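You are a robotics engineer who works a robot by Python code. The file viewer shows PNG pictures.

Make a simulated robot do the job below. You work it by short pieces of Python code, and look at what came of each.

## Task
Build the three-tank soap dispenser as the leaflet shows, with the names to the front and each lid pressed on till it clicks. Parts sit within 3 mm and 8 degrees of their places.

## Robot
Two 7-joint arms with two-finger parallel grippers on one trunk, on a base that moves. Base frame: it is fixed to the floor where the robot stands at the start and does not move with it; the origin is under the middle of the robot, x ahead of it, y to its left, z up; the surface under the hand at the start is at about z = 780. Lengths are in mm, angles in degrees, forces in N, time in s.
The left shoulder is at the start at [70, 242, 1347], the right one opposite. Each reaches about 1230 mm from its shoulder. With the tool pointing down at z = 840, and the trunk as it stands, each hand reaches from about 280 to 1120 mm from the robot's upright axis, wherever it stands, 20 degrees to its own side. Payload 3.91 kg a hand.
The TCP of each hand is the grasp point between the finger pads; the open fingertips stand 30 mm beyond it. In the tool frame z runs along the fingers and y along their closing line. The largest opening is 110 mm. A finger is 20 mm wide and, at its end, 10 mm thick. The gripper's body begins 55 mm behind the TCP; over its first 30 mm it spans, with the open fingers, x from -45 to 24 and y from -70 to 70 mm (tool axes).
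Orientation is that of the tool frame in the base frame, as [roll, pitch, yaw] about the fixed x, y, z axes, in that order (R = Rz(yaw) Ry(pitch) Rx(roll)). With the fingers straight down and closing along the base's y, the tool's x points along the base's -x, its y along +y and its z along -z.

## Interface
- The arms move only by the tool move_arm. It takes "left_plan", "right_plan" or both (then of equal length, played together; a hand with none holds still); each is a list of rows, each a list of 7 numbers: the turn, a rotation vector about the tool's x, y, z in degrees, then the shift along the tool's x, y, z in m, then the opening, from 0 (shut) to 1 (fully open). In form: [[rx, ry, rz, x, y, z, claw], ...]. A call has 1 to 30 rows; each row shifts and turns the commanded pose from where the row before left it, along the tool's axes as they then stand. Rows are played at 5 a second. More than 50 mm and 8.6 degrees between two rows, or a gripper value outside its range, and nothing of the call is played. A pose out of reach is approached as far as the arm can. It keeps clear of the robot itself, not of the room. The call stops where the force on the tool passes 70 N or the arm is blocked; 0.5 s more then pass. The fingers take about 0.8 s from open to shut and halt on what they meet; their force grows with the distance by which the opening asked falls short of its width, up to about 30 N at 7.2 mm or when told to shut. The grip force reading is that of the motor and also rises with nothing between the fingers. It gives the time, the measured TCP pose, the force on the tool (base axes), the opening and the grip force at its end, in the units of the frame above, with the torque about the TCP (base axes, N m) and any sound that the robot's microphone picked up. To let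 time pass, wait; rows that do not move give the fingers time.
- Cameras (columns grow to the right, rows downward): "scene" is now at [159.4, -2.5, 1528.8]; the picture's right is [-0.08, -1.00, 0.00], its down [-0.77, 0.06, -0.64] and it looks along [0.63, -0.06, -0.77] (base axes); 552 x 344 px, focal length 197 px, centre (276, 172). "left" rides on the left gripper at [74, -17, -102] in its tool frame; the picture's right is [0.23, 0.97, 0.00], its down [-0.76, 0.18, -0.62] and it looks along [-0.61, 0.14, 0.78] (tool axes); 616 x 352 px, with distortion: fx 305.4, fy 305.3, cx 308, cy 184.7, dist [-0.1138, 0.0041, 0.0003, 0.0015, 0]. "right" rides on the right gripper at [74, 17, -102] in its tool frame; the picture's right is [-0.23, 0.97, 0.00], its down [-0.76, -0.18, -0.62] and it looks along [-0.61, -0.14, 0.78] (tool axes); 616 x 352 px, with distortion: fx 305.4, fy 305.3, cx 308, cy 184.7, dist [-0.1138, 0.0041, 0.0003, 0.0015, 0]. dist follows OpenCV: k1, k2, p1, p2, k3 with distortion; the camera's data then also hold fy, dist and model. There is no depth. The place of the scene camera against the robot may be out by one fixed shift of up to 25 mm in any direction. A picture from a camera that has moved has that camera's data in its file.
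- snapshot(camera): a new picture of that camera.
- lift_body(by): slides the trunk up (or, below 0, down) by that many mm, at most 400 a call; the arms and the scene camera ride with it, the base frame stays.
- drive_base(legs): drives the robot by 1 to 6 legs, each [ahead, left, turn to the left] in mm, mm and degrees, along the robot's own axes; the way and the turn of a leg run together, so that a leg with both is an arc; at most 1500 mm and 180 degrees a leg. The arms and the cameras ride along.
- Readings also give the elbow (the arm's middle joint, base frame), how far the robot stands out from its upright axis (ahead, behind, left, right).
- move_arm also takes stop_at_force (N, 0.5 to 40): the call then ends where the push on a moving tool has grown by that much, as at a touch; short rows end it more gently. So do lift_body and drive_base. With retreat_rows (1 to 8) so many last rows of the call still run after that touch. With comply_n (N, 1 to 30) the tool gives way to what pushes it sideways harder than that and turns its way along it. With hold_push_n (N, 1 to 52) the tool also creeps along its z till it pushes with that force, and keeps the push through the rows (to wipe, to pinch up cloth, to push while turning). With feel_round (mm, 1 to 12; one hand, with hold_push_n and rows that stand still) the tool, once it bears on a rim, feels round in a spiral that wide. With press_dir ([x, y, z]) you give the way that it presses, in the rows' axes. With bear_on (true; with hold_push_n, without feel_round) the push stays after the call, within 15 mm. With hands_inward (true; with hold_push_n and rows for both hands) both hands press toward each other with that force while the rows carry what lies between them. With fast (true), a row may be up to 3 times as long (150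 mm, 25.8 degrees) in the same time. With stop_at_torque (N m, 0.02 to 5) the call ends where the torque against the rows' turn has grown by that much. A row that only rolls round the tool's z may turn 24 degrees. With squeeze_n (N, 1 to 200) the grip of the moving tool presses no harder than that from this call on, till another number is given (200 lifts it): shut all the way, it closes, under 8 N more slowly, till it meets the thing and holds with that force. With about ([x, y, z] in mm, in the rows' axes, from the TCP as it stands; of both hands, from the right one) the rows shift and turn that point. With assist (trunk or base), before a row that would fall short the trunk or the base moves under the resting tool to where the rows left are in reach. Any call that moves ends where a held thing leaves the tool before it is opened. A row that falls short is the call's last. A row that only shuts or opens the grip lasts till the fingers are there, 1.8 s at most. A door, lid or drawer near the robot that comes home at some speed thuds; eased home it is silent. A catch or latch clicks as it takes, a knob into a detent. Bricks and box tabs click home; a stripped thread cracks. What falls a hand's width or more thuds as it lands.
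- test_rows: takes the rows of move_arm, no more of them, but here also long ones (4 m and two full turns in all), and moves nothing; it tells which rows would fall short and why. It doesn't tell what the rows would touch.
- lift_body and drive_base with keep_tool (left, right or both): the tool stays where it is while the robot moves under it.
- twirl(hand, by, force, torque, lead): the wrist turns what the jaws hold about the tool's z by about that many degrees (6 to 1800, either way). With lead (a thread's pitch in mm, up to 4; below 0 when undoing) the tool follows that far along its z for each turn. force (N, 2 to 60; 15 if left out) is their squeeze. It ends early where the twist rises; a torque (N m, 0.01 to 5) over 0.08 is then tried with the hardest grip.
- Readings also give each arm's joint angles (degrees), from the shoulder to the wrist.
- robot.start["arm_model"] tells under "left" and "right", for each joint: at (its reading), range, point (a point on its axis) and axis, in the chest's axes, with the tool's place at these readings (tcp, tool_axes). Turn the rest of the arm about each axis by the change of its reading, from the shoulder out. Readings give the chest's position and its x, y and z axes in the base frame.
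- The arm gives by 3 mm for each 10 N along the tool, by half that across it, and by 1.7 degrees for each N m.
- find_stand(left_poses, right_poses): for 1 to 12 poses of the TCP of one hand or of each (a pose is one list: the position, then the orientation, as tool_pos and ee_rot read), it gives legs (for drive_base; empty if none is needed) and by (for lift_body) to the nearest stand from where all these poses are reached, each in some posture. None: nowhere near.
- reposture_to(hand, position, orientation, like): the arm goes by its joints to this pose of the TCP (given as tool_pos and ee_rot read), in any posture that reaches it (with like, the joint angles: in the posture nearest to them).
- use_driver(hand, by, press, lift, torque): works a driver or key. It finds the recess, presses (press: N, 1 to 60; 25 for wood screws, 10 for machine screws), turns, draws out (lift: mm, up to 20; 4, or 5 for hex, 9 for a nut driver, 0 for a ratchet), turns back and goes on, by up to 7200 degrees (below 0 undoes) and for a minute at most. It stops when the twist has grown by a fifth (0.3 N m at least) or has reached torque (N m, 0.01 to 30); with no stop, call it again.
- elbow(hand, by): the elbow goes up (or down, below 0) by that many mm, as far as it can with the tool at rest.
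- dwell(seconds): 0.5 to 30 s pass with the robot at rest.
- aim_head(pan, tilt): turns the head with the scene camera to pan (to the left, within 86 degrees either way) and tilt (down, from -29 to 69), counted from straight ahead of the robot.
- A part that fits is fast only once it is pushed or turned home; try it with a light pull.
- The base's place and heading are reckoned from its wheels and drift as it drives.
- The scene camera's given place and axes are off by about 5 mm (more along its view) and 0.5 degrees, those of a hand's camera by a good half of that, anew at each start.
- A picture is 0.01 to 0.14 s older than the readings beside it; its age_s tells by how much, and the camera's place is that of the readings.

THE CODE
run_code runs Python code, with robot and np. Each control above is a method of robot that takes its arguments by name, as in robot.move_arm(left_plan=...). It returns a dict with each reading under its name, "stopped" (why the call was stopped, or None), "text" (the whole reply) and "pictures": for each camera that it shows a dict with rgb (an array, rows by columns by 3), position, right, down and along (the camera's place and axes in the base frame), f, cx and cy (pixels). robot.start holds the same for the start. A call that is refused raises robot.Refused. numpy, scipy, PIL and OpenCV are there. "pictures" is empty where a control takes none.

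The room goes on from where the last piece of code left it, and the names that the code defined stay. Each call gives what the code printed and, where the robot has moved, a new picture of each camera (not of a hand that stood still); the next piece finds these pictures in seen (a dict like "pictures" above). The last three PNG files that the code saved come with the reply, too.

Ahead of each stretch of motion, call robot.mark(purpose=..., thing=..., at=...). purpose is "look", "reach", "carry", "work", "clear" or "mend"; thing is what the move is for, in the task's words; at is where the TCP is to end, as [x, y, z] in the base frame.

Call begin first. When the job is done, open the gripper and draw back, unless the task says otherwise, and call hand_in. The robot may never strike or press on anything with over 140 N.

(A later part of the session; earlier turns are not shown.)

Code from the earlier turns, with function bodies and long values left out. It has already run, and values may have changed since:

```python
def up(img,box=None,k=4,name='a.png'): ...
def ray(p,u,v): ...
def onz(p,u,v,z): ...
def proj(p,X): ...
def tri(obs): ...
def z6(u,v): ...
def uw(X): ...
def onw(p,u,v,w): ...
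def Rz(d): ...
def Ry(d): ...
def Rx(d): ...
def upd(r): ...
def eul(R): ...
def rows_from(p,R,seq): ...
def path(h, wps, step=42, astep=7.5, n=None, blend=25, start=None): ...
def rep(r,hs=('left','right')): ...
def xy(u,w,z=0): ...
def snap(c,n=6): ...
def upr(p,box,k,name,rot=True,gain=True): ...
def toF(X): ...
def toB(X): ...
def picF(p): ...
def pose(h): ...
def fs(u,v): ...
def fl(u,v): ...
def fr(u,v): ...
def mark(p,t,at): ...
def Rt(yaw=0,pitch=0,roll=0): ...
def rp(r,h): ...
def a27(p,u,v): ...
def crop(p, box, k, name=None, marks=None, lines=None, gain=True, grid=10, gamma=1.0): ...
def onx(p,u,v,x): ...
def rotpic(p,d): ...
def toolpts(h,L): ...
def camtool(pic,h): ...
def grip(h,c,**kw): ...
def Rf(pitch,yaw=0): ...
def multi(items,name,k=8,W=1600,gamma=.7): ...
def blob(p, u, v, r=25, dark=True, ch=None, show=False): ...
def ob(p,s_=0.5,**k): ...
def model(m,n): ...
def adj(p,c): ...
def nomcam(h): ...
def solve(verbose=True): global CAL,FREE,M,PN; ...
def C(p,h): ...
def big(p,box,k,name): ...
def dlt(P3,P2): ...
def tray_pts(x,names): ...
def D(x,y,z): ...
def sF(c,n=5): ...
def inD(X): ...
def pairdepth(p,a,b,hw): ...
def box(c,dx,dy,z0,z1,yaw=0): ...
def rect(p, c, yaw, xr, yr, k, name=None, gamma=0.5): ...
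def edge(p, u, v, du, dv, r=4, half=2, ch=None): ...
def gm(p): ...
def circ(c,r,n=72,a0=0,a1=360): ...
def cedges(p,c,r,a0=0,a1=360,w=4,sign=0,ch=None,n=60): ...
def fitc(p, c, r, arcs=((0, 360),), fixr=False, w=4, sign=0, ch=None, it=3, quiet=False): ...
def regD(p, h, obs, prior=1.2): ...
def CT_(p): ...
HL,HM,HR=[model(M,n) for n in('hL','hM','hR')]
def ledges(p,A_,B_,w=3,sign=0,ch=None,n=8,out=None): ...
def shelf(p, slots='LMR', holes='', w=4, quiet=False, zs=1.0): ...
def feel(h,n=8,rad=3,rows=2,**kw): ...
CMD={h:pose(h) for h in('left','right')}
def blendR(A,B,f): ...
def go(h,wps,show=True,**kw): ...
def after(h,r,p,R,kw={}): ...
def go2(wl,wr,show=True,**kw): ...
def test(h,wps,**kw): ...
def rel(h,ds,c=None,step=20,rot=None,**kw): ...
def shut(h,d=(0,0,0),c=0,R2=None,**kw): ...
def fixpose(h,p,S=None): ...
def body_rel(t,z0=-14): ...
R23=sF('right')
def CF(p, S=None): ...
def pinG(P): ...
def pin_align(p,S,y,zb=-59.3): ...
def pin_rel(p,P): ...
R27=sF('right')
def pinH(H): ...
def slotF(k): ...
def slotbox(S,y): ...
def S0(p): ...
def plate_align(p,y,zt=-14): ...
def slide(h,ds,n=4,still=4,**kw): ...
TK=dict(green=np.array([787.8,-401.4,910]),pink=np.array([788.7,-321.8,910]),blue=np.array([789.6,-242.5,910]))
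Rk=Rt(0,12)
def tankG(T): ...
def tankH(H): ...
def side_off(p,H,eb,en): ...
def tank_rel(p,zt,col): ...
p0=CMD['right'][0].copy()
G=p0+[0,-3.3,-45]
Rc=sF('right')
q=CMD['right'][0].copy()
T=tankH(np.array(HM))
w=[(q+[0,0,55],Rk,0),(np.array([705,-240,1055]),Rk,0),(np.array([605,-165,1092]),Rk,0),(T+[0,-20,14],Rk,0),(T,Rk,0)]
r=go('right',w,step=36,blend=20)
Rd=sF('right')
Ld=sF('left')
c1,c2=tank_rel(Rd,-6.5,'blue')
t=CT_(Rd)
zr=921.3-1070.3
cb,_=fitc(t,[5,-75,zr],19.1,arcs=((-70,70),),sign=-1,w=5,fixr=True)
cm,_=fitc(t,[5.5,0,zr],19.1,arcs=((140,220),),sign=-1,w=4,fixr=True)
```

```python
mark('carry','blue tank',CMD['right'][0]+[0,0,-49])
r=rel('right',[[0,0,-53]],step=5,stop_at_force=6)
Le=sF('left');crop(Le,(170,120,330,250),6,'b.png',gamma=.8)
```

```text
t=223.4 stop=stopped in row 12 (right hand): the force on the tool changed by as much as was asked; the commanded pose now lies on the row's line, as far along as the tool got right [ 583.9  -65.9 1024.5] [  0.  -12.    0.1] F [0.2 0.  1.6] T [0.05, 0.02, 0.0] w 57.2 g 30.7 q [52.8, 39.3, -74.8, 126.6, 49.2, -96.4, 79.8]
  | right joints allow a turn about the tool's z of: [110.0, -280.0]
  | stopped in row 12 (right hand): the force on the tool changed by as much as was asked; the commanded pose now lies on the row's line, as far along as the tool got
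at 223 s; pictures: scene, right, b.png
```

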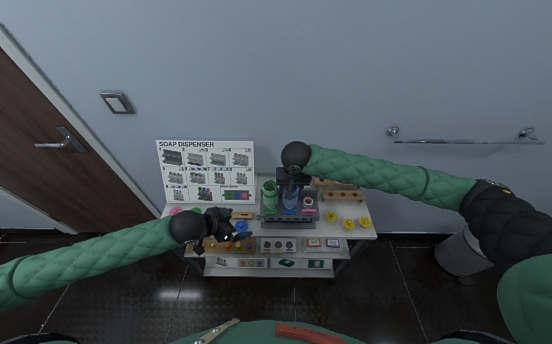

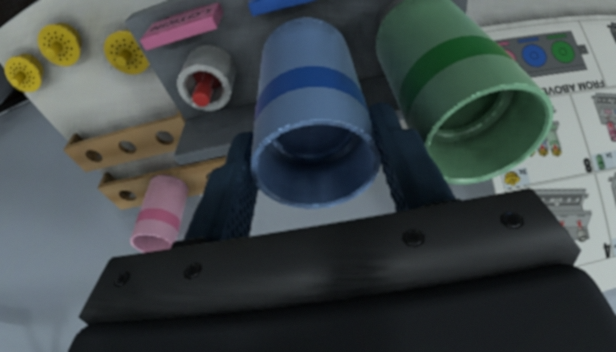

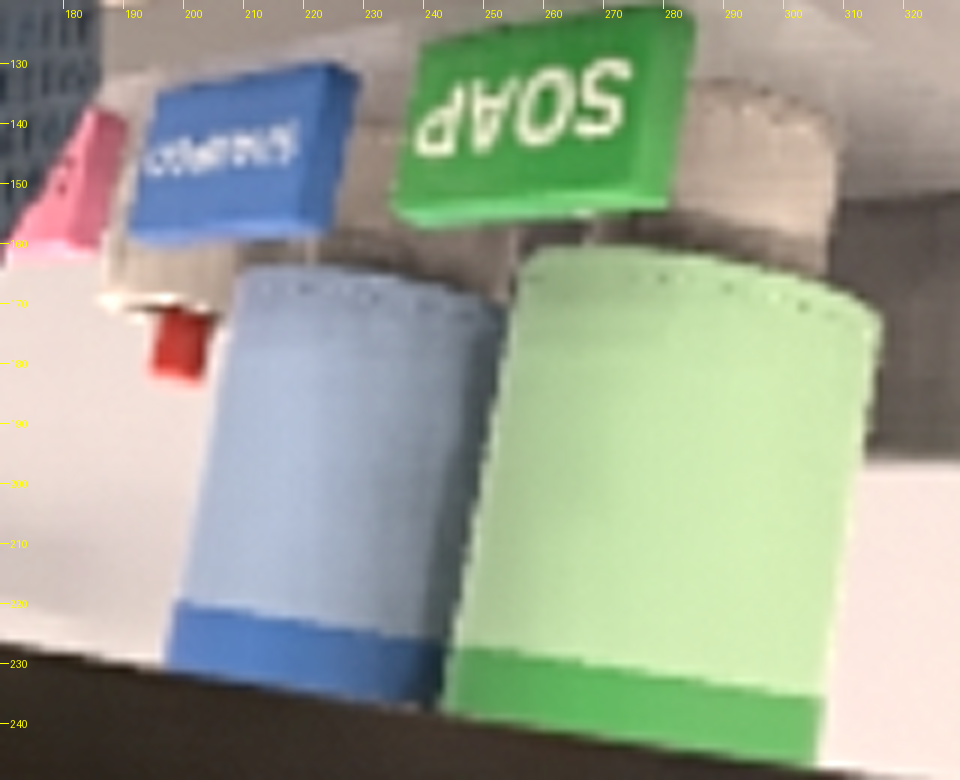

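```python
f=CF(Le)
def zcyl(f,u,v,H,r):
    o,d=ray(f,u,v);a=d[:2]@d[:2];b=2*d[:2]@(o-H)[:2];c=(o-H)[:2]@(o-H)[:2]-r*r
    s=(-b-np.sqrt(b*b-4*a*c))/(2*a);return o+s*d
for nm,H,pts in(('green',HL,[(285,162.3),(275,231.3)]),('blue',HM,[(232,164.5),(222,222.8)])):
    print(nm,[zcyl(f,*edge(Le,u,v,0.1,1,r=3,half=2),np.array(H),29) for u,v in pts])
mark('clear','blue tank',CMD['right'][0]+[0,0,50])
r=shut('right',c=.57)
q=CMD['right'][0].copy()
G=tankG(np.array(TK['pink']))
print(G)
mark('reach','pink tank',G+[0,0,45])
w=[(q+[0,0,50],Rk,.57),(np.array([680,-185,1070]),Rk,.64),(G+[-10,0,95],Rk,.64),(G+[0,0,45],Rk,.64)]
r=go('right',w,step=36,blend=16)
Rb=sF('right');t=CT_(Rb)
zt=910-CMD['right'][0][2]
c,_=fitc(t,[6.2,0,zt],26.4,arcs=((100,260),),sign=1,w=6)
crop(t,(200,0,420,190),4,'a.png',lines=[circ(c,26.4),circ(c,29)])
```

```text
green [array([568.3,  27.4, 920.3]), array([568.9,  28.1, 980.3])]
blue [array([567.8, -47.2, 920.3]), array([568.4, -46.6, 979.9])]
t=223.9 stop=None right [ 584.   -66.  1024.1] [  0.  -12.    0.1] F [ 0.3 -0.  -0.1] T [0.04, -0.05, 0.0] w 63.4 g 0.0 q [52.8, 39.3, -74.8, 126.6, 49.2, -96.5, 79.8]
  | right joints allow a turn about the tool's z of: [110.0, -280.0]
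[ 782.7 -325.1  916.3]
t=227.7 stop=None right [ 783.9 -325.7  962.5] [  0.  -12.2   0.1] F [-0.9 -0.  -0.4] T [0.04, 0.01, 0.0] w 70.5 g 0.1 q [52.4, 53.2, -68.5, 101.1, 57.8, -75.8, 46.4]
  | right joints allow a turn about the tool's z of: [190.0, -220.0]
circle [5.88, 2.42, -51.92] r 27.37 n 26 mad 0.11
at 228 s; pictures: scene, right, a.png
```

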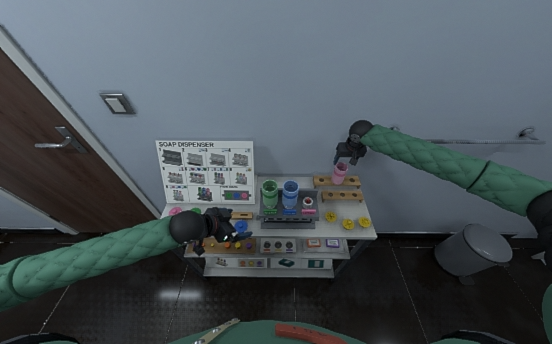

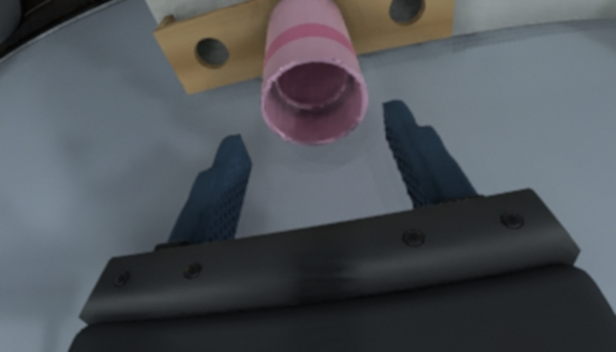

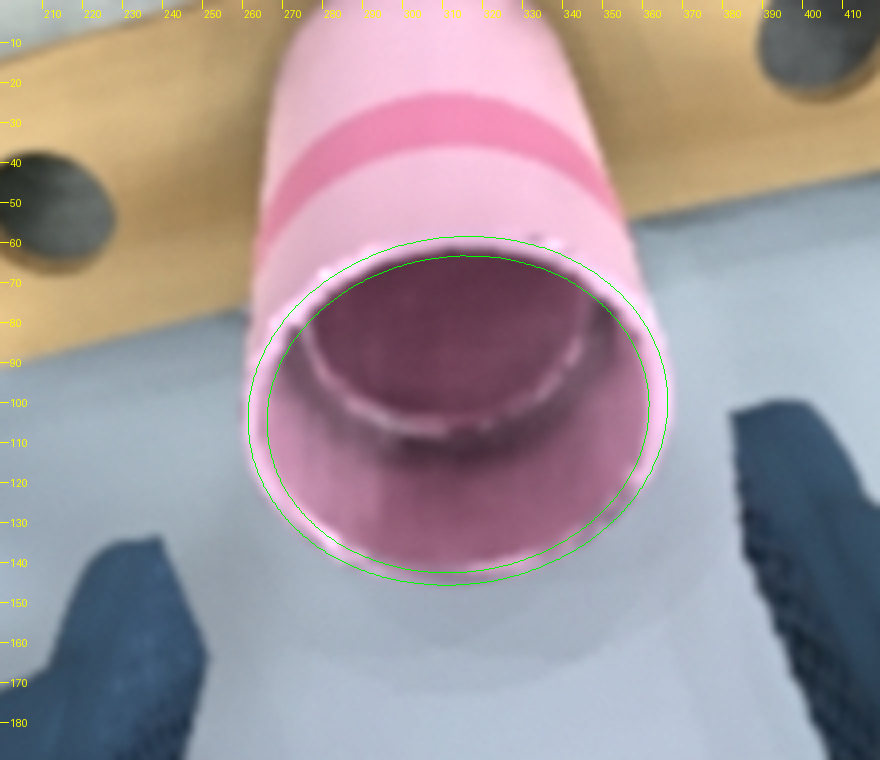

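```python
p0=CMD['right'][0].copy()
G=p0+[-.8,2.1,-45.5]
mark('reach','pink tank',G)
r=go('right',[(p0+[-.8,2.1,-12],Rk,.62),(G,Rk,.60)],step=17)
Rc=sF('right');t=CT_(Rc)
c,_=fitc(t,[6.2,0,-6.5],26.4,arcs=((100,260),),sign=1,w=6)
assert abs(c[1]-.3)<1.6 and abs(c[0]-6.7)<2.5
r=shut('right')
assert 54<r['right_gripper_width']<60
q=CMD['right'][0].copy()
T=tankH(np.array(HR))
mark('carry','pink tank',T)
w=[(q+[0,0,55],Rk,0),(np.array([700,-305,1050]),Rk,0),(np.array([602,-230,1090]),Rk,0),(T+[0,-20,14],Rk,0),(T,Rk,0)]
r=go('right',w,step=36,blend=20)
Rd=sF('right');Ld=sF('left')
c1,c2=tank_rel(Rd,-6.5,'pink')
t=CT_(Rd);zr=921.3-CMD['right'][0][2]
cm,_=fitc(t,[6,0,zr],19.1,arcs=((140,220),),sign=-1,w=4,fixr=True)
crop(t,(180,0,400,100),5,'a.png',lines=[circ(cm,19.1),circ(c2,29)])
crop(Ld,(150,120,310,250),6,'b.png',gamma=.8)
```

```text
t=228.8 stop=None right [ 781.4 -324.4  915.7] [  0.2 -12.2   0.2] F [-0.5  0.  -0.3] T [-0.01, -0.01, -0.01] w 66.2 g 0.1 q [49.9, 51.8, -69.2, 98.4, 55.7, -72.9, 46.0]
  | right joints allow a turn about the tool's z of: [190.0, -230.0]
circle [7.37, 0.86, -6.5] r 26.52 n 26 mad 0.1
t=229.9 stop=None right [ 781.9 -324.5  916.7] [  0.1 -12.1   0.1] F [ 0.7 -0.5  2.6] T [0.09, -0.04, -0.03] w 57.0 g 29.9 q [49.9, 51.8, -69.1, 98.4, 55.7, -73.0, 46.1]
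  | right joints allow a turn about the tool's z of: [190.0, -230.0]
t=233.5 stop=None right [ 582.7 -142.2 1070.3] [  0.  -12.    0.1] F [-0.4 -0.1 -0.9] T [-0.02, -0.0, 0.02] w 57.0 g 30.0 q [54.3, 48.1, -70.6, 131.2, 54.9, -95.9, 75.9]
  | right joints allow a turn about the tool's z of: [110.0, -260.0]
circle [6.85, -0.09, -6.5] r 26.5 n 25 mad 0.08
circle [5.71, -0.26, -107.5] r 29 n 23 mad 0.11
circle [5.56, 0.59, -149.43] r 19.1 n 13 mad 0.09
at 234 s; pictures: scene, right, a.png, b.png
```

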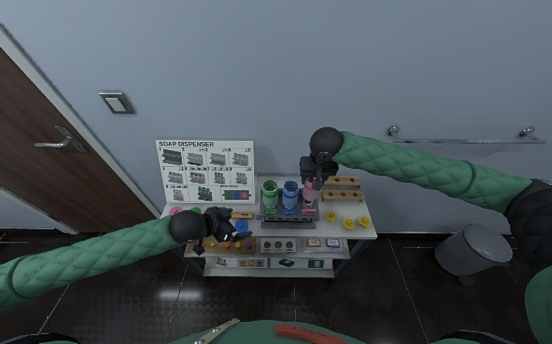

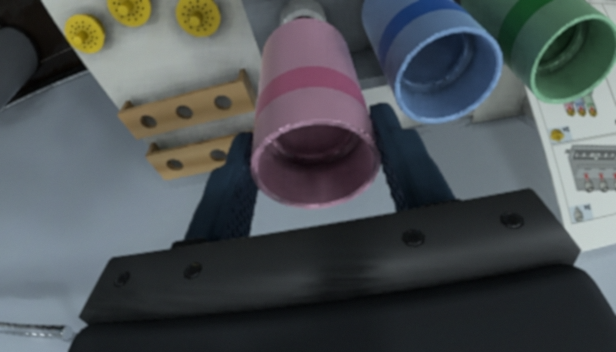

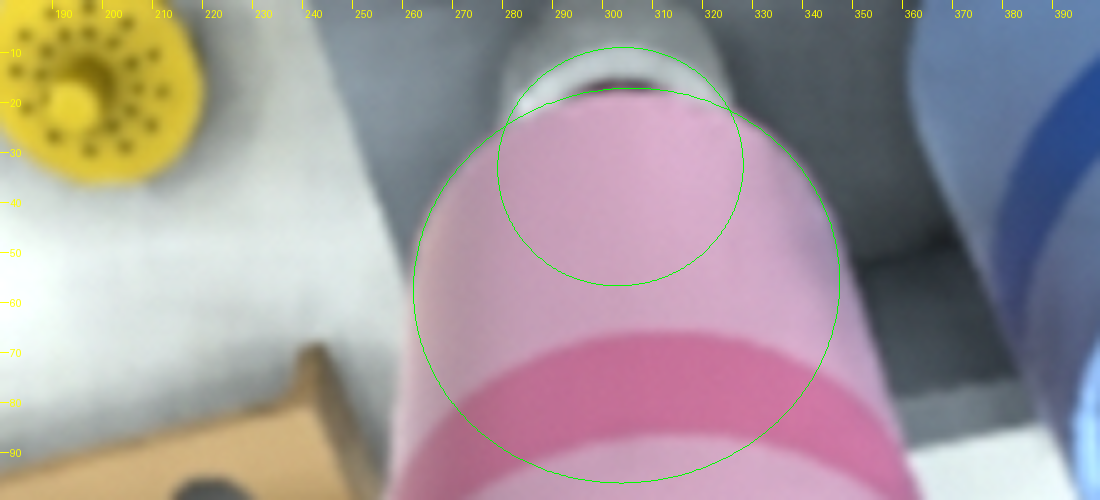

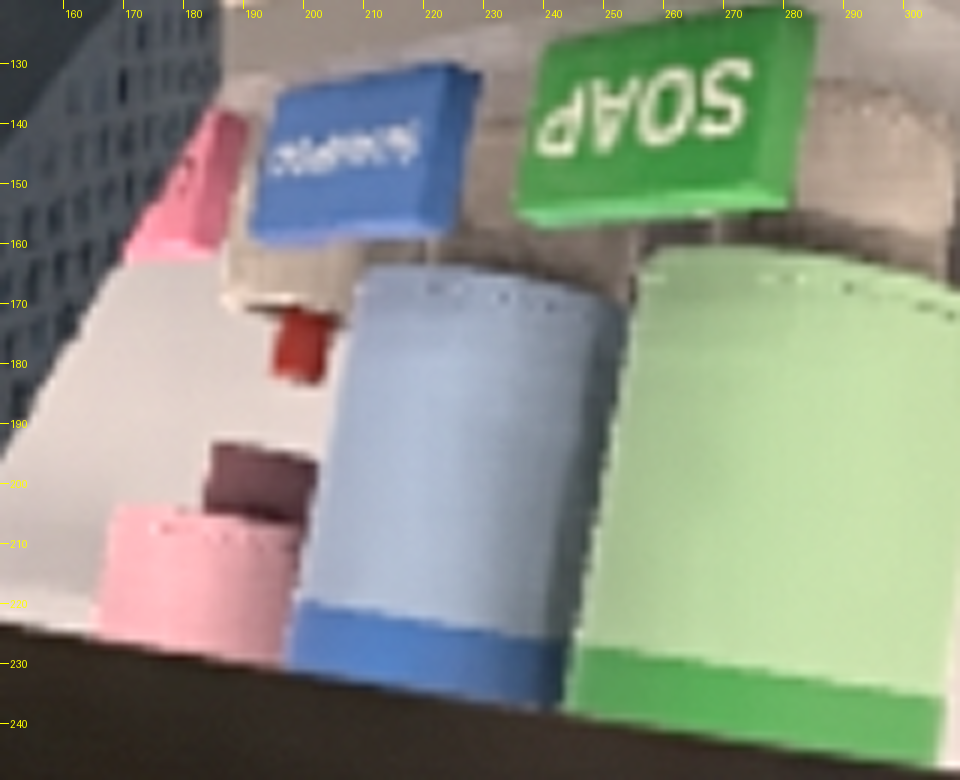

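```python
mark('carry','pink tank',CMD['right'][0]+[0,.6,-48])
r=rel('right',[[0,.6,-8],[0,0,-45]],step=5,stop_at_force=6)
Le=sF('left');crop(Le,(150,120,310,250),6,'b.png',gamma=.8)
Re=sF('right')
```

```text
t=236.5 stop=stopped in row 12 (right hand): the force on the tool changed by as much as was asked; the commanded pose now lies on the row's line, as far along as the tool got right [ 583.9 -140.9 1026.4] [  0.  -12.    0.1] F [0.7 0.  0.5] T [-0.04, -0.06, 0.0] w 57.0 g 30.2 q [51.1, 47.8, -72.4, 129.1, 50.5, -92.9, 75.0]
  | right joints allow a turn about the tool's z of: [120.0, -280.0]
  | stopped in row 12 (right hand): the force on the tool changed by as much as was asked; the commanded pose now lies on the row's line, as far along as the tool got
at 236 s; pictures: scene, right, b.png
```

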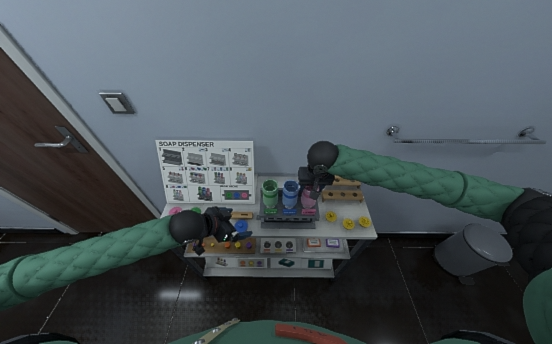

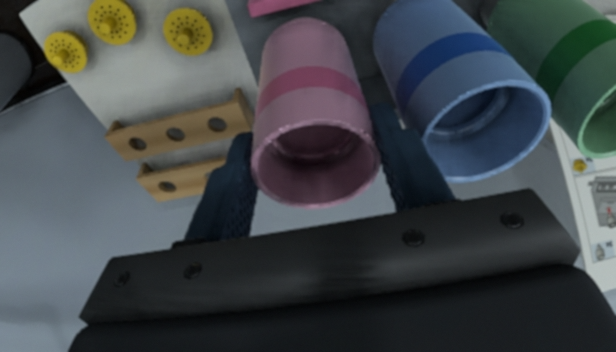

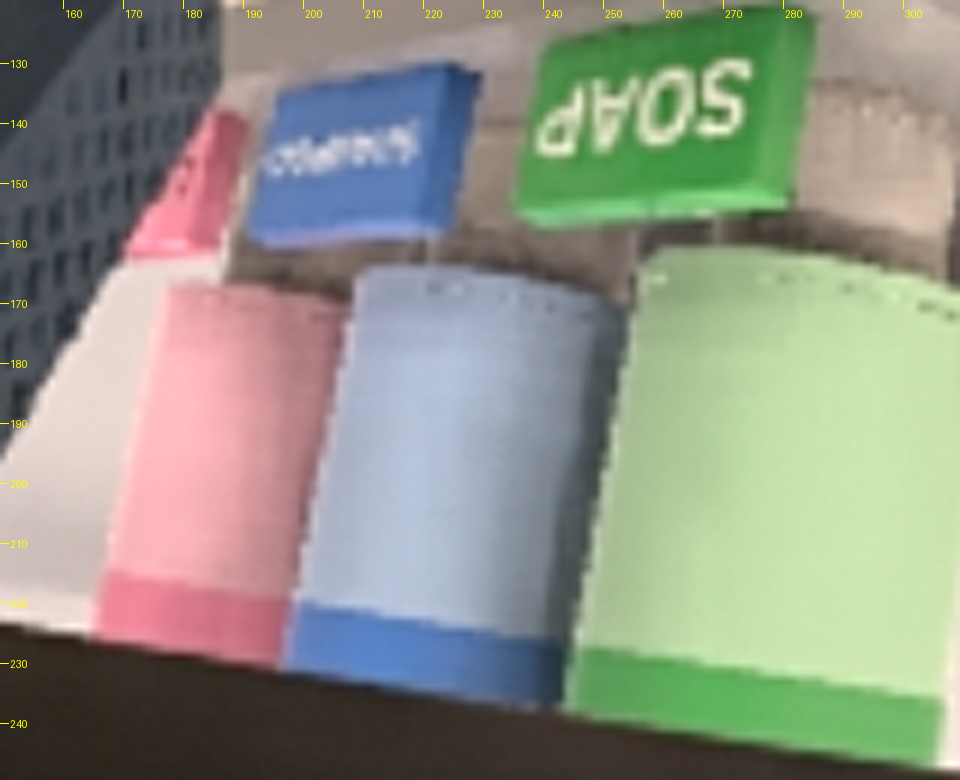

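```python
f=CF(Le)
for nm,H,pts in(('green',HL,[(285,162.3),(275,231.3)]),('blue',HM,[(232,164.5),(222,222.8)]),('pink',HR,[(192,167),(183,216.8)])):
    print(nm,[zcyl(f,*edge(Le,u,v,0.1,1,r=3,half=2),np.array(H),29) for u,v in pts])
print(CMD['right'][0], Re['position']-Re['tR']@nomcam('right')['position'])
crop(Re,(20,0,240,100),5,'a.png',gamma=.9)
```

```text
green [array([569. ,  28.2, 920.9]), array([569.6,  28.9, 980.9])]
blue [array([568.6, -46.4, 920.8]), array([569.1, -45.8, 980.5])]
pink [array([ 566.6, -122.8,  920.2]), array([ 567.8, -121.3,  981. ])]
[ 583.9 -140.9 1026.4] [ 583.8 -140.  1025.9]
at 236 s; pictures: a.png
```

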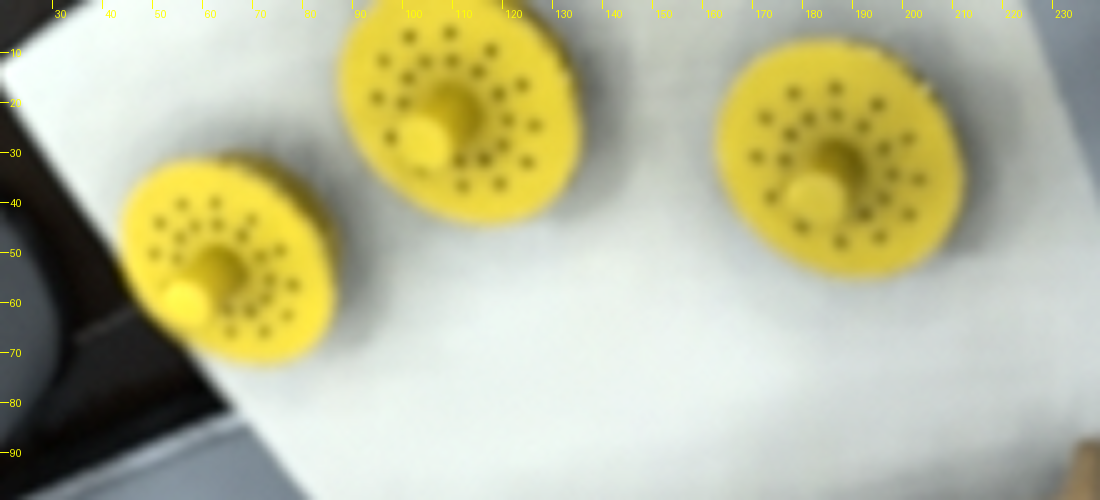

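```python
names=[k for k,v in globals().items() if isinstance(v,dict) and 'rgb' in v and v.get('h')=='right' and k[0]=='R']
ST0=[np.array([588,-260,805.]),np.array([548,-328,805.]),np.array([555,-392,805.])]
for k in names:
    f=CF(globals()[k]);o=[]
    for s in ST0:
        uv=proj(f,s)[0];d=(s-f['position'])
        if d@f['along']>50 and 10<uv[0]<606 and 5<uv[1]<230: o.append((np.round(uv).tolist(),round(np.linalg.norm(d)),round(np.degrees(np.arcsin(-d[2]/np.linalg.norm(d))))))
        else: o.append(None)
    if any(o): print(k,np.round(f['position']),o)
```

```text
R11 [ 531. -189.  992.] [None, ([563.0, 7.0], 234, 53), None]
R15 [ 515.   22. 1095.] [([75.0, 120.0], 411, 45), ([15.0, 106.0], 456, 40), None]
R16 [ 513.   23. 1062.] [([58.0, 137.0], 390, 41), None, None]
R17 [ 507.   22. 1043.] [([44.0, 143.0], 378, 39), None, None]
R19 [ 517.  -50. 1078.] [([119.0, 110.0], 352, 51), ([47.0, 94.0], 391, 44), ([14.0, 117.0], 439, 38)]
R20 [ 512.  -52. 1042.] [([105.0, 131.0], 324, 47), ([28.0, 113.0], 366, 40), None]
R22 [ 514. -128. 1075.] [([186.0, 92.0], 309, 61), ([104.0, 72.0], 338, 53), ([59.0, 98.0], 380, 45)]
R23 [ 514. -128. 1041.] [([174.0, 108.0], 281, 57), ([84.0, 86.0], 311, 49), ([38.0, 114.0], 357, 41)]
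R24 [ 539. -259.  922.] [([315.0, 11.0], 127, 67), None, None]
R25 [ 484.   24. 1074.] [([51.0, 87.0], 404, 42), None, None]
R26 [ 480.   23. 1038.] [([38.0, 112.0], 382, 38), None, None]
R27 [ 514. -333.  923.] [([497.0, 34.0], 157, 49), None, ([165.0, 32.0], 138, 59)]
R28 [ 479.  -53. 1074.] [([109.0, 69.0], 356, 49), ([33.0, 58.0], 391, 44), None]
R29 [ 482.  -52. 1038.] [([92.0, 89.0], 330, 45), ([12.0, 78.0], 367, 39), None]
R32 [ 480. -129. 1075.] [([175.0, 45.0], 319, 58), ([89.0, 30.0], 342, 52), ([45.0, 60.0], 385, 45)]
R33 [ 479. -127. 1039.] [([164.0, 67.0], 290, 54), ([70.0, 52.0], 316, 48), ([26.0, 82.0], 361, 40)]
R36 [ 488.   22. 1160.] [([89.0, 58.0], 465, 50), ([31.0, 50.0], 503, 45), None]
R37 [ 489.   24. 1112.] [([69.0, 79.0], 430, 46), None, None]
Ra [ 489.   24. 1112.] [([69.0, 79.0], 430, 46), None, None]
Rd [ 488. -127. 1159.] [([195.0, 18.0], 391, 65), None, ([83.0, 29.0], 447, 52)]
Re [ 489. -126. 1114.] [([185.0, 35.0], 351, 62), ([107.0, 19.0], 374, 56), ([64.0, 46.0], 413, 48)]
at 236 s; pictures: none, as the robot has not moved
```

```python
crop(R27,(90,0,250,110),6,'a.png',gamma=.9)
crop(R27,(420,0,580,110),6,'b.png',gamma=.9)
crop(R23,(10,50,210,150),6,'c.png',gamma=.9)
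```

```text
at 236 s; pictures: a.png, b.png, c.png
```

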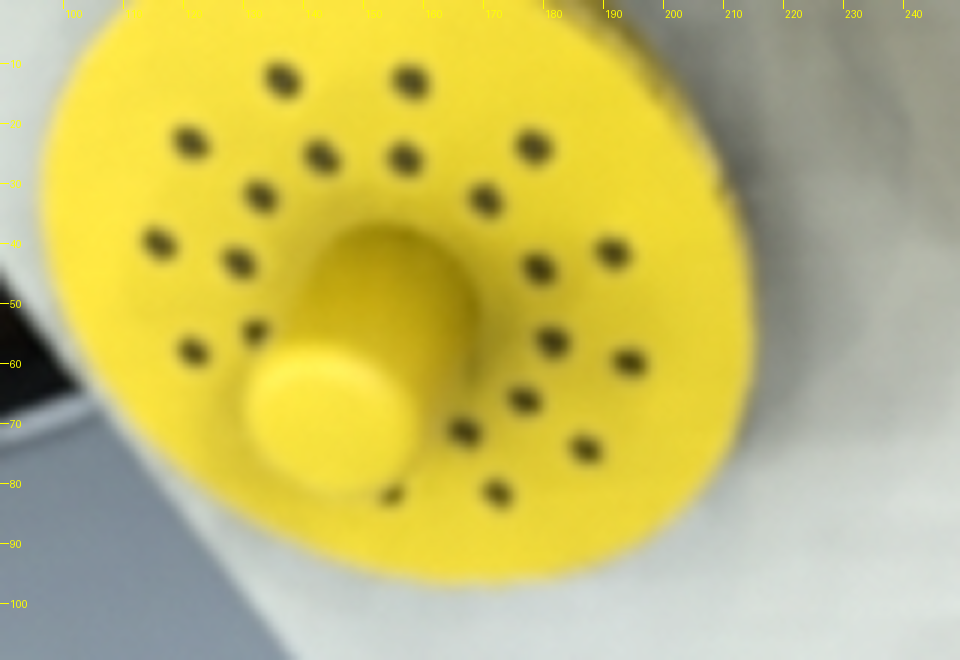

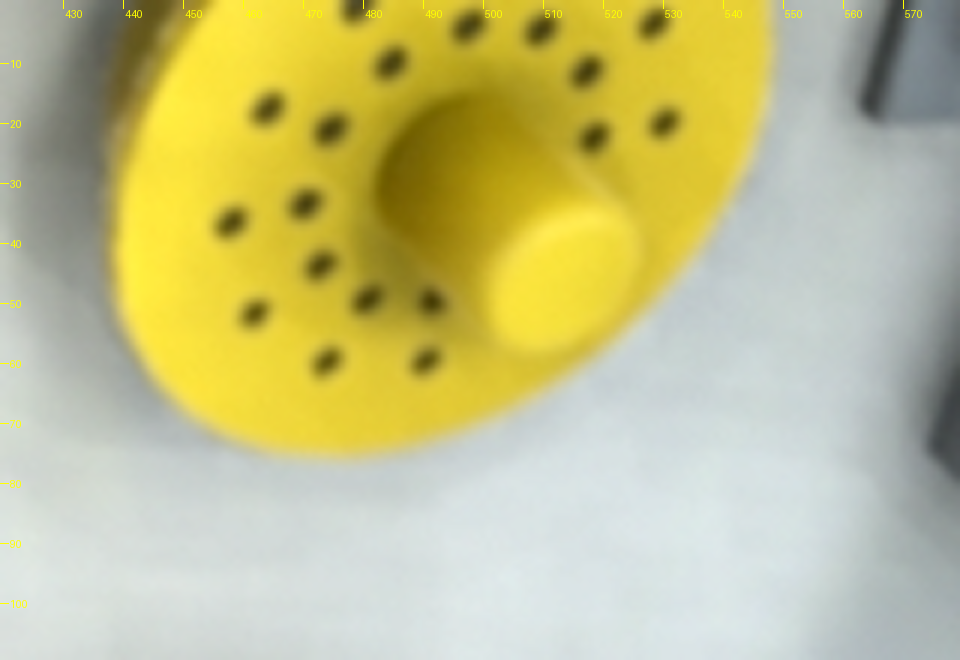

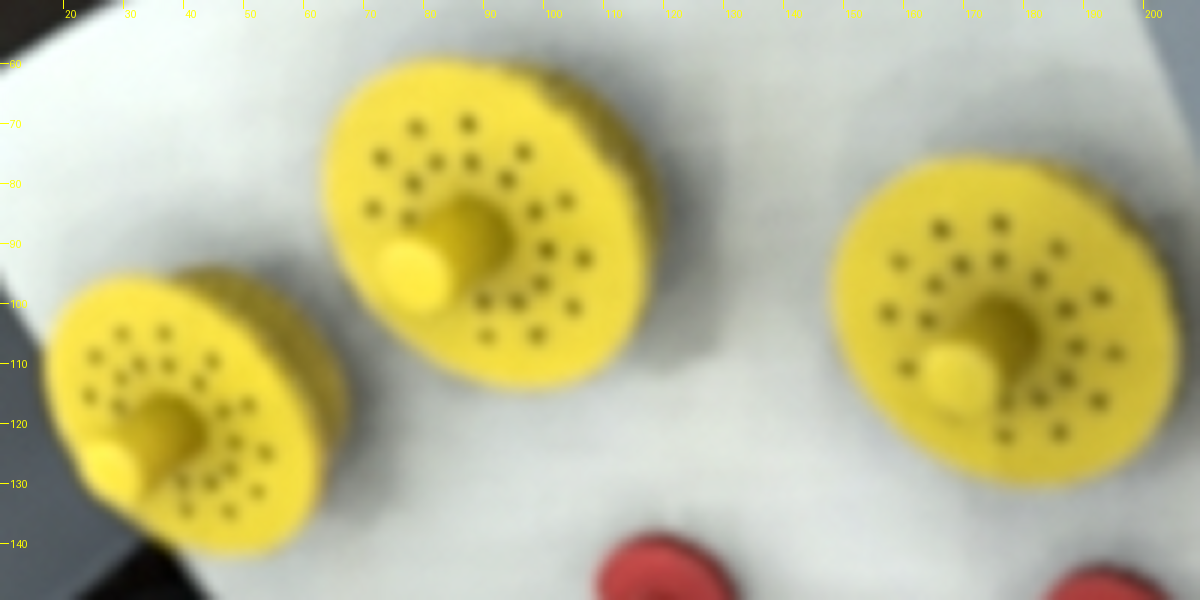

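```python
f27,f23,fe=CF(R27),CF(R23),CF(Re)
print('knob1',tri([(f27,513.2,46),(f23,169.2,112.6),(fe,182.7,39.3)]))
print('knob3',tri([(f27,144.5,69.2),(f23,27.6,127.5),(fe,56.3,60.2)]))
print('knob2',tri([(f23,78.3,95.3),(fe,104.1,28)]))
Y=[1,1,-2]
for z in (796,799,802):
    print(z)
    for f,s,arcs in((f27,[586,-258,z],((-120,30),)),(f23,[586,-258,z],((-170,90),)),(f27,[561,-397,z],((-120,60),)),(f23,[561,-397,z],((-170,40),)),(f23,[548,-328,z],((-170,40),))):
        try: fitc(f,s,25,arcs=arcs,ch=Y,sign=-1,w=8)
        except Exception as e: print('x',e)
```

```text
knob1 (array([ 587.4, -259.1,  816.7]), [0.0, 0.4, 0.4])
knob3 (array([ 561.6, -402.2,  816.1]), [0.2, 0.8, 0.6])
knob2 (array([ 551.3, -326.5,  818.6]), [0.5, 0.5])
796
circle [589.89, -256.54, 796.0] r 25.97 n 25 mad 0.05
circle [588.72, -260.99, 796.0] r 25.19 n 43 mad 0.1
circle [568.39, -401.51, 796.0] r 20.24 n 20 mad 0.2
circle [562.7, -406.72, 796.0] r 24.96 n 35 mad 0.23
circle [552.41, -331.73, 796.0] r 25.03 n 35 mad 0.09
799
circle [588.08, -258.35, 799.0] r 25.36 n 25 mad 0.05
circle [587.8, -259.36, 799.0] r 24.88 n 43 mad 0.1
circle [562.5, -403.02, 799.0] r 25.13 n 30 mad 0.05
circle [562.09, -403.28, 799.0] r 24.66 n 35 mad 0.24
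circle [551.93, -329.24, 799.0] r 24.72 n 35 mad 0.1
802
circle [586.26, -260.14, 802.0] r 24.77 n 25 mad 0.05
circle [586.89, -257.72, 802.0] r 24.58 n 43 mad 0.1
circle [561.33, -401.32, 802.0] r 24.52 n 30 mad 0.05
circle [561.49, -399.89, 802.0] r 24.33 n 35 mad 0.26
circle [551.46, -326.74, 802.0] r 24.42 n 35 mad 0.1
at 236 s; pictures: none, as the robot has not moved
```

```python
am=robot.start['arm_model']['right']
print(am if not isinstance(am,dict) else {k:(v if k!='joints' else [(j['range']) for j in v]) for k,v in am.items()})
crop(Rb,(255,50,375,150),8,'a.png',gamma=.7)
crop(Re,(245,110,385,215),7,'b.png',gamma=.7)
crop(Rd,(385,10,616,135),5,'c.png',gamma=.7)
```

```text
{'at': [39.17, -3.24, -18.67, 78.64, 10.3, -116.11, 21.26], 'range': [[-66.0, 170.0], [-23.0, 147.0], [-147.0, 147.0], [2.0, 144.0], [-164.0, 164.0], [-115.0, 115.0], [-172.0, 172.0]], 'point': [[57.4, -160.6, 0.7], [57.4, -247.2, 0.4], [160.9, -237.6, -124.1], [429.0, -203.4, -391.8], [579.4, -152.0, -351.3], [860.7, -42.4, -196.2], [861.7, -42.0, -251.2]], 'axis': [[0.0, -1.0, -0.0035], [-0.7693, 0.0022, -0.6389], [0.6378, 0.0592, -0.7679], [0.2805, -0.9464, 0.1601], [0.8289, 0.323, 0.4568], [0.3626, -0.932, 0.001], [0.0178, 0.0058, -0.9998]], 'slides': [False, False, False, False, False, False, False], 'tcp': [864.1, -41.2, -386.2], 'tool_axes': [[-0.9998, 0.0001, -0.0178], [0.0, 1.0, 0.0058], [0.0178, 0.0058, -0.9998]]}
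at 236 s; pictures: a.png, b.png, c.png
```

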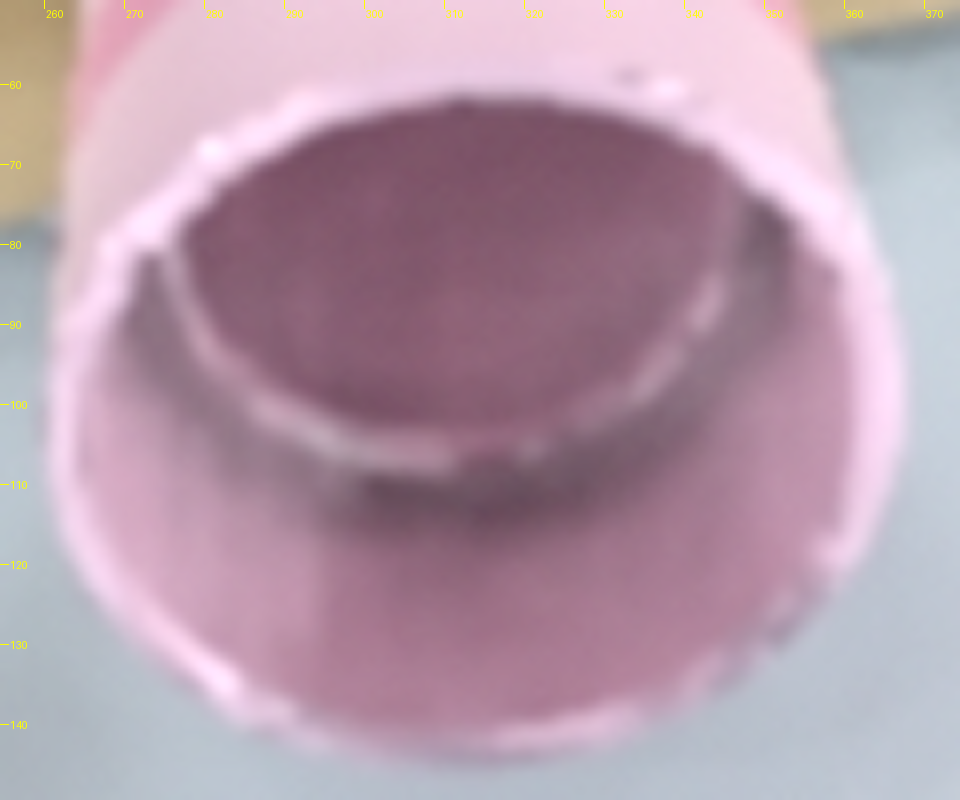

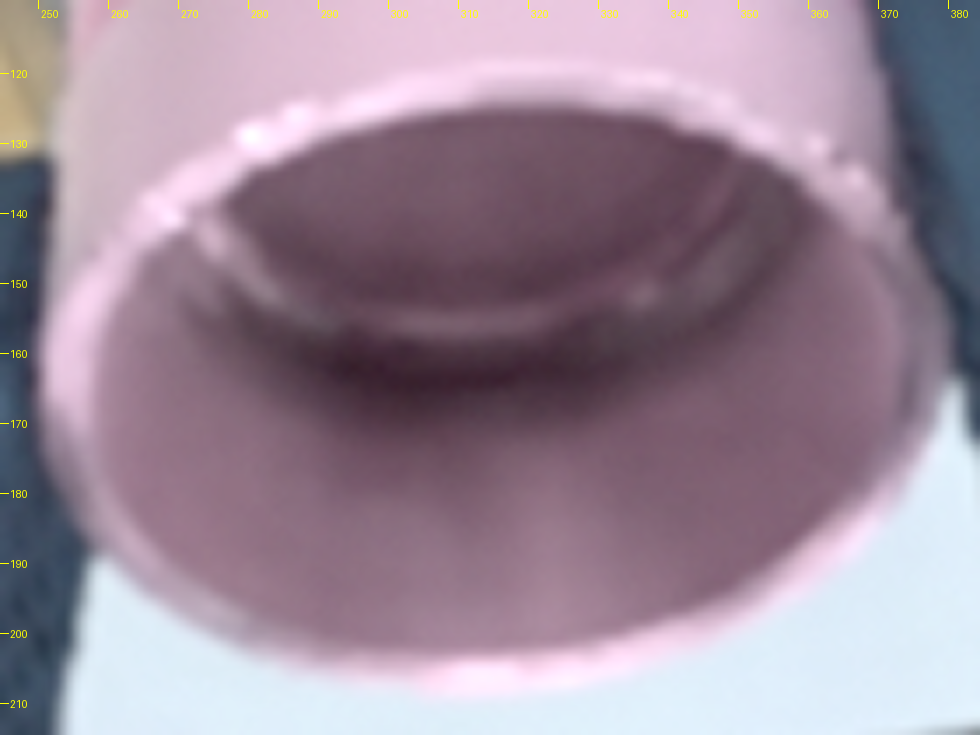

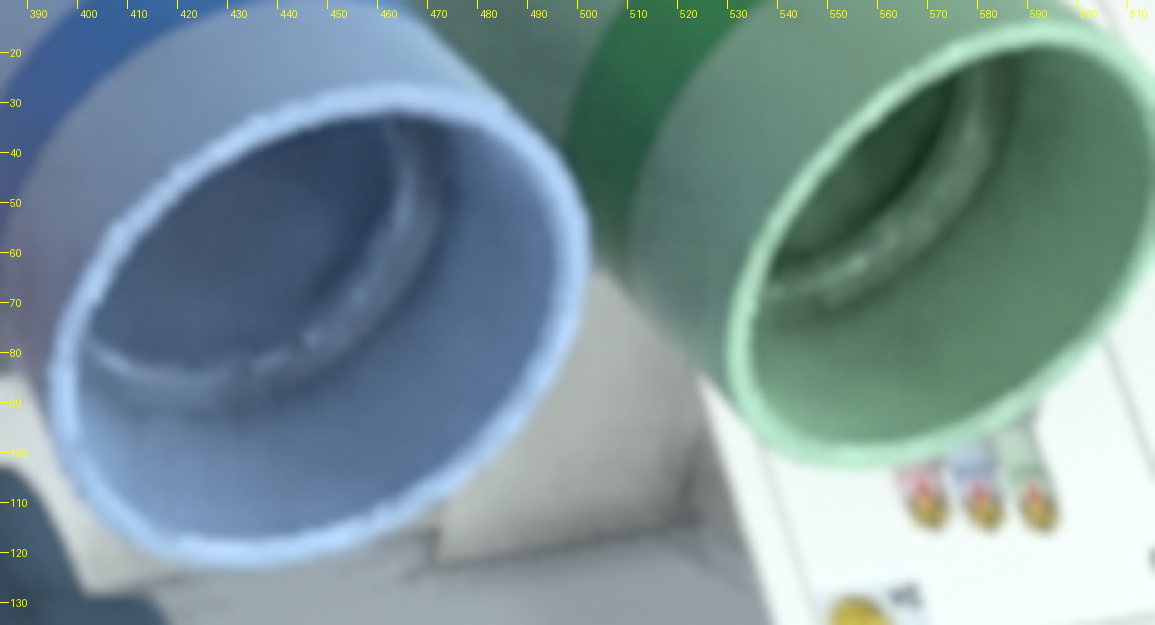

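```python
fd,fe=CF(Rd),CF(Re)
for z in (1015,1018,1021):
    print(z)
    for f in (fd,fe):
        a,_=fitc(f,[*HM[:2],z],26.5,arcs=((0,360),),sign=1,w=4,quiet=True);
        print('  in',a,round(_,2),end='')
        a,_=fitc(f,[*HM[:2],z],29,arcs=((0,360),),sign=-1,w=3,quiet=True);print('  out',a,round(_,2))
c,_=fitc(fd,[*HM[:2],1018],26.5,sign=1,quiet=True)
crop(fd,(385,10,516,135),7,'a.png',gamma=.7,lines=[circ(c+[0,0,-28],22.5),circ(c+[0,0,-28],26.5)])
t=CT_(Rb);c,_=fitc(t,[5.5,2.4,-52],26.5,sign=1)
crop(t,(255,50,375,150),8,'b.png',gamma=.7,lines=[circ(c+[0,0,-28],22.5),circ(c+[0,0,-28],26.5)])
```

```text
1015
  in [ 590.9  -64.  1015. ] 26.8  out [ 591.6  -63.5 1015. ] 30.19
  in [ 589.5  -66.2 1015. ] 26.35  out [ 590.   -66.6 1015. ] 28.12
1018
  in [ 588.8  -65.3 1018. ] 26.25  out [ 589.4  -64.8 1018. ] 29.56
  in [ 591.9  -63.7 1018. ] 26.78  out [ 592.9  -63.1 1018. ] 30.43
1021
  in [ 586.6  -66.6 1021. ] 25.69  out [ 587.3  -66.2 1021. ] 28.93
  in [ 588.7  -65.7 1021. ] 25.95  out [ 589.7  -65.  1021. ] 29.48
circle [4.61, 2.6, -52.0] r 26.27 n 57 mad 0.16
at 236 s; pictures: a.png, b.png
```

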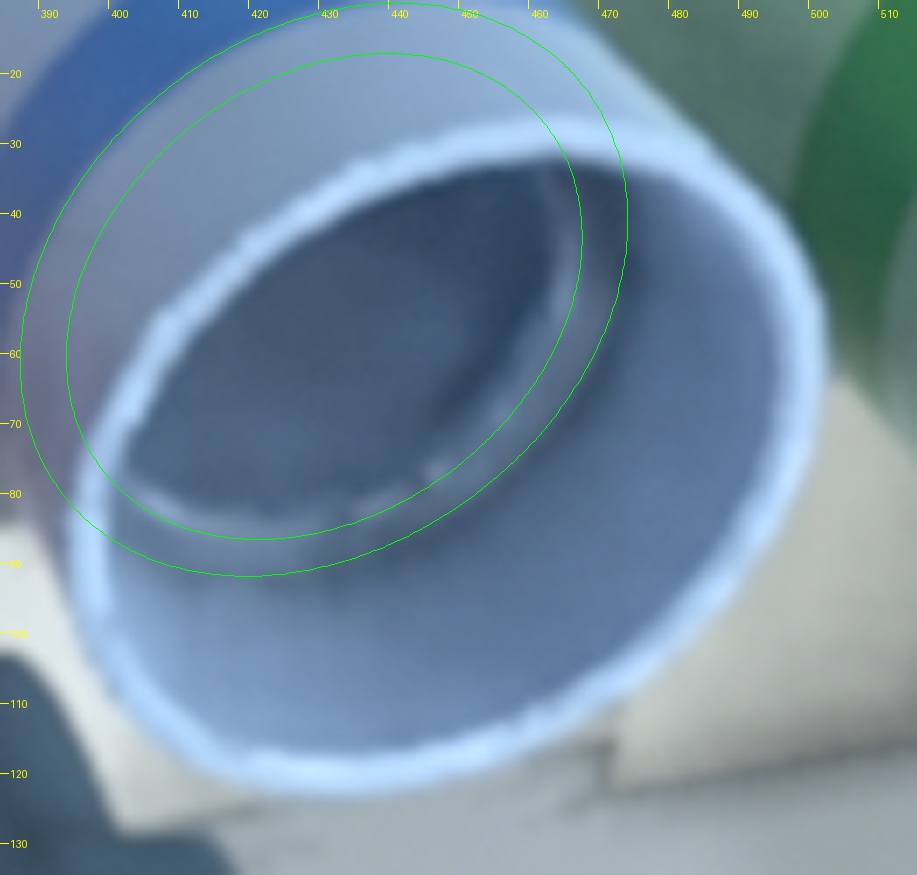

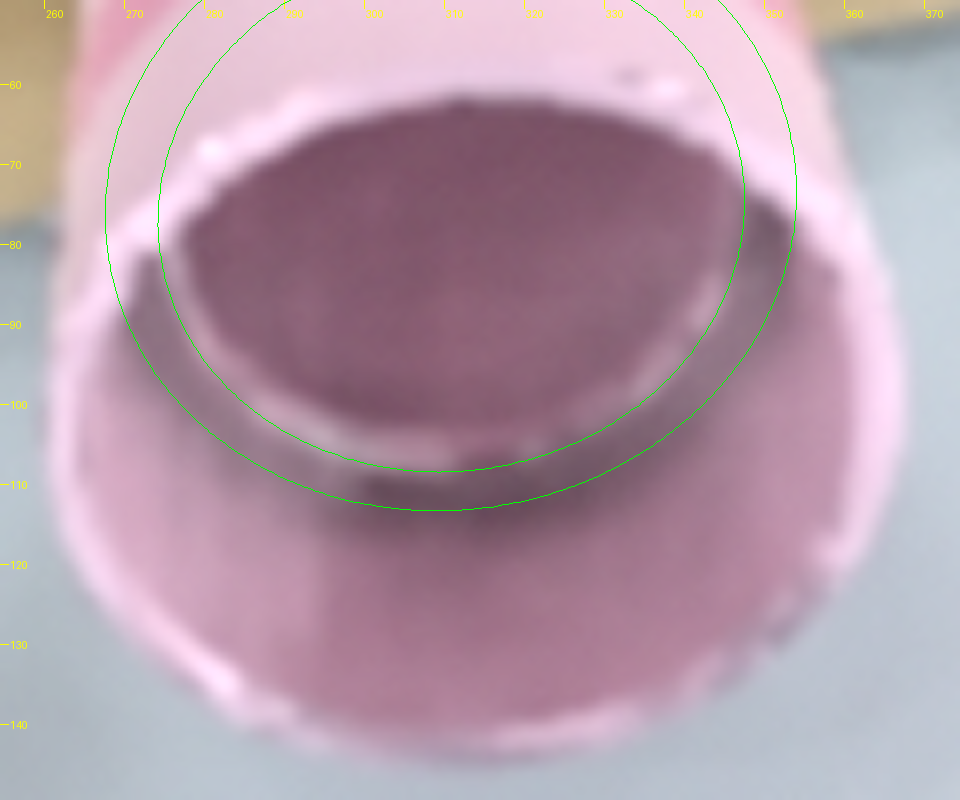

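```python
ST=[np.array([587.5,-259,816.5]),np.array([551.7,-328.5,816.5]),np.array([562,-402.6,816.5])]
for pit in (0,5,8):
    Rs=Rt(0,pit);print('pitch',pit)
    q=CMD['right'][0]
    for H in (HL,):
        w=[(q+[0,0,50],Rk,.57),(np.array([587,-259,1000]),Rs,.3),(np.array([587,-259,833]),Rs,.3),(np.array([587,-259,1095]),Rs,.3),(np.array([*H[:2],1095]),Rs,.3),(np.array([*H[:2],1025]),Rs,.3)]
        test('right',w,step=50)
```

```text
pitch 0
every row is in reach
pitch 5
every row is in reach
pitch 8
every row is in reach
at 236 s; pictures: scene
```

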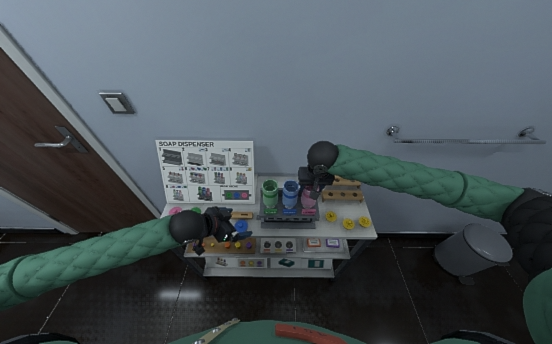

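```python
Rs=Rt(0,0)
mark('clear','pink tank',CMD['right'][0]+[0,0,48])
r=shut('right',c=.57)
q=CMD['right'][0].copy()
A=ST[0]+[0,0,52]
mark('reach','strainer',A)
w=[(q+[0,0,48],Rk,.57),(np.array([587,-262,1066]),Rt(0,6),.35),(A+[0,-2,90],Rs,.26),(A,Rs,.26)]
r=go('right',w,step=34,blend=18)
Rb=sF('right');t=CT_(Rb)
zf=799.8-CMD['right'][0][2]
c,_=fitc(t,[0,0,zf],24.8,arcs=((-120,120),),ch=Y,sign=-1,w=8)
crop(t,(200,0,420,190),4,'a.png',lines=[circ(c,24.8),circ(c+[0,0,16.7],6)])
```

```text
t=237.0 stop=None right [ 583.4 -140.9 1026.1] [  0.  -12.1   0.1] F [-0.8 -0.3 -0.1] T [0.0, 0.01, -0.03] w 63.2 g 0.1 q [51.1, 47.8, -72.4, 129.1, 50.4, -92.9, 75.0]
  | right joints allow a turn about the tool's z of: [120.0, -280.0]
t=240.0 stop=None right [ 587.  -257.3  866.2] [-0.1 -0.1 -0.2] F [ 0.2 -0.1 -0.9] T [0.02, 0.0, 0.03] w 29.1 g 0.1 q [41.9, 54.9, -74.3, 115.0, 54.8, -79.1, 60.2]
  | right joints allow a turn about the tool's z of: [180.0, -240.0]
circle [1.96, -1.17, -67.55] r 24.93 n 36 mad 0.08
at 240 s; pictures: scene, right, a.png
```

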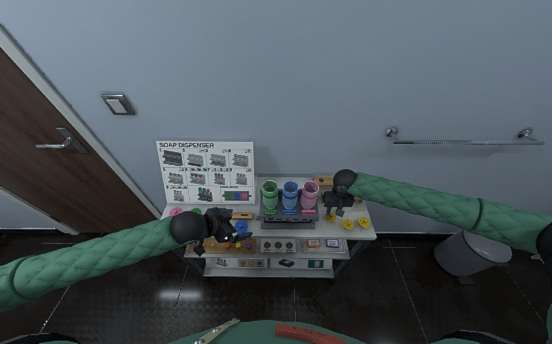

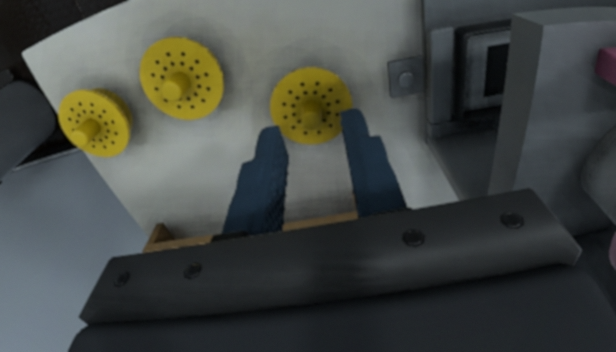

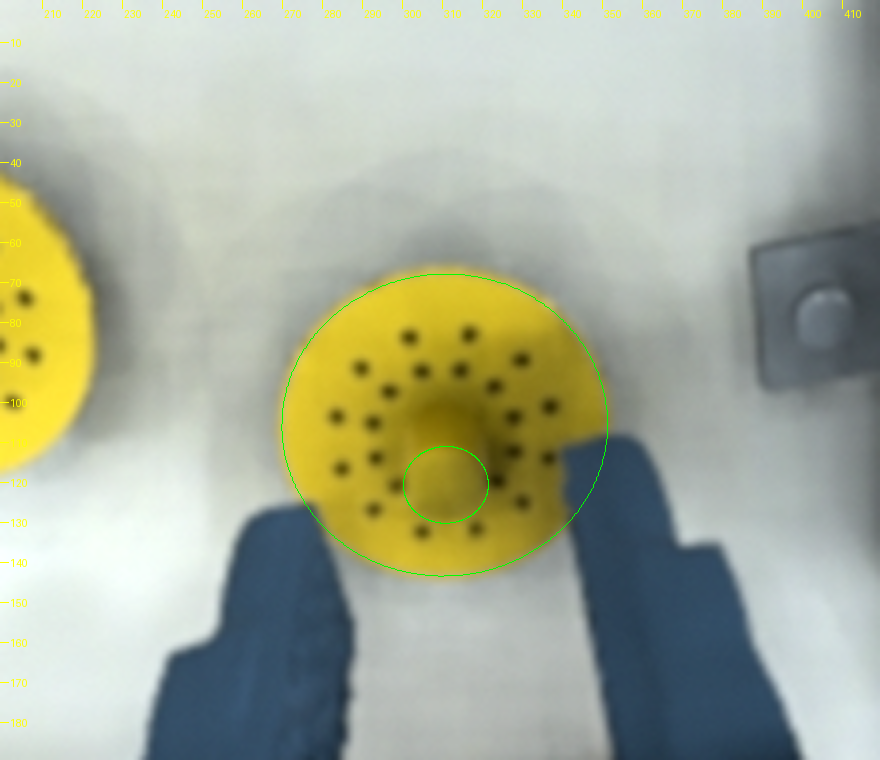

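```python
p0=CMD['right'][0].copy()
for i in (1,2):
    cc,_=fitc(t,ST[i]-p0-[0,0,16.7-.5],24.8,arcs=((-150,30),),ch=Y,sign=-1,w=8);print(cc+p0)
G=p0+[1.4,-1.4,-34.5]
mark('reach','strainer',G)
r=go('right',[(p0+[1.4,-1.4,-14],Rs,.24),(G,Rs,.2)],step=14)
Rc=sF('right');t2=CT_(Rc)
c,_=fitc(t2,[0,0,-32.5],24.8,arcs=((-40,40),(120,240)),ch=Y,sign=-1,w=8)
crop(t2,(220,60,400,220),5,'a.png',lines=[circ(c,24.8),circ(c+[0,0,16.7],6)])
```

```text
circle [-34.23, -71.13, -67.05] r 24.85 n 30 mad 0.06
[ 553.  -329.3  800.3]
circle [-24.56, -144.73, -67.05] r 25.16 n 30 mad 0.17
[ 562.7 -402.9  800.3]
t=242.0 stop=None right [ 588.2 -258.1  832.4] [-0.1 -0.1 -0.2] F [ 0.2  0.  -0.5] T [0.03, 0.01, 0.03] w 22.7 g 0.0 q [40.3, 53.7, -74.9, 111.9, 53.2, -76.9, 59.1]
  | right joints allow a turn about the tool's z of: [180.0, -240.0]
circle [-0.81, 0.6, -32.5] r 25.1 n 31 mad 0.11
at 242 s; pictures: scene, right, a.png
```

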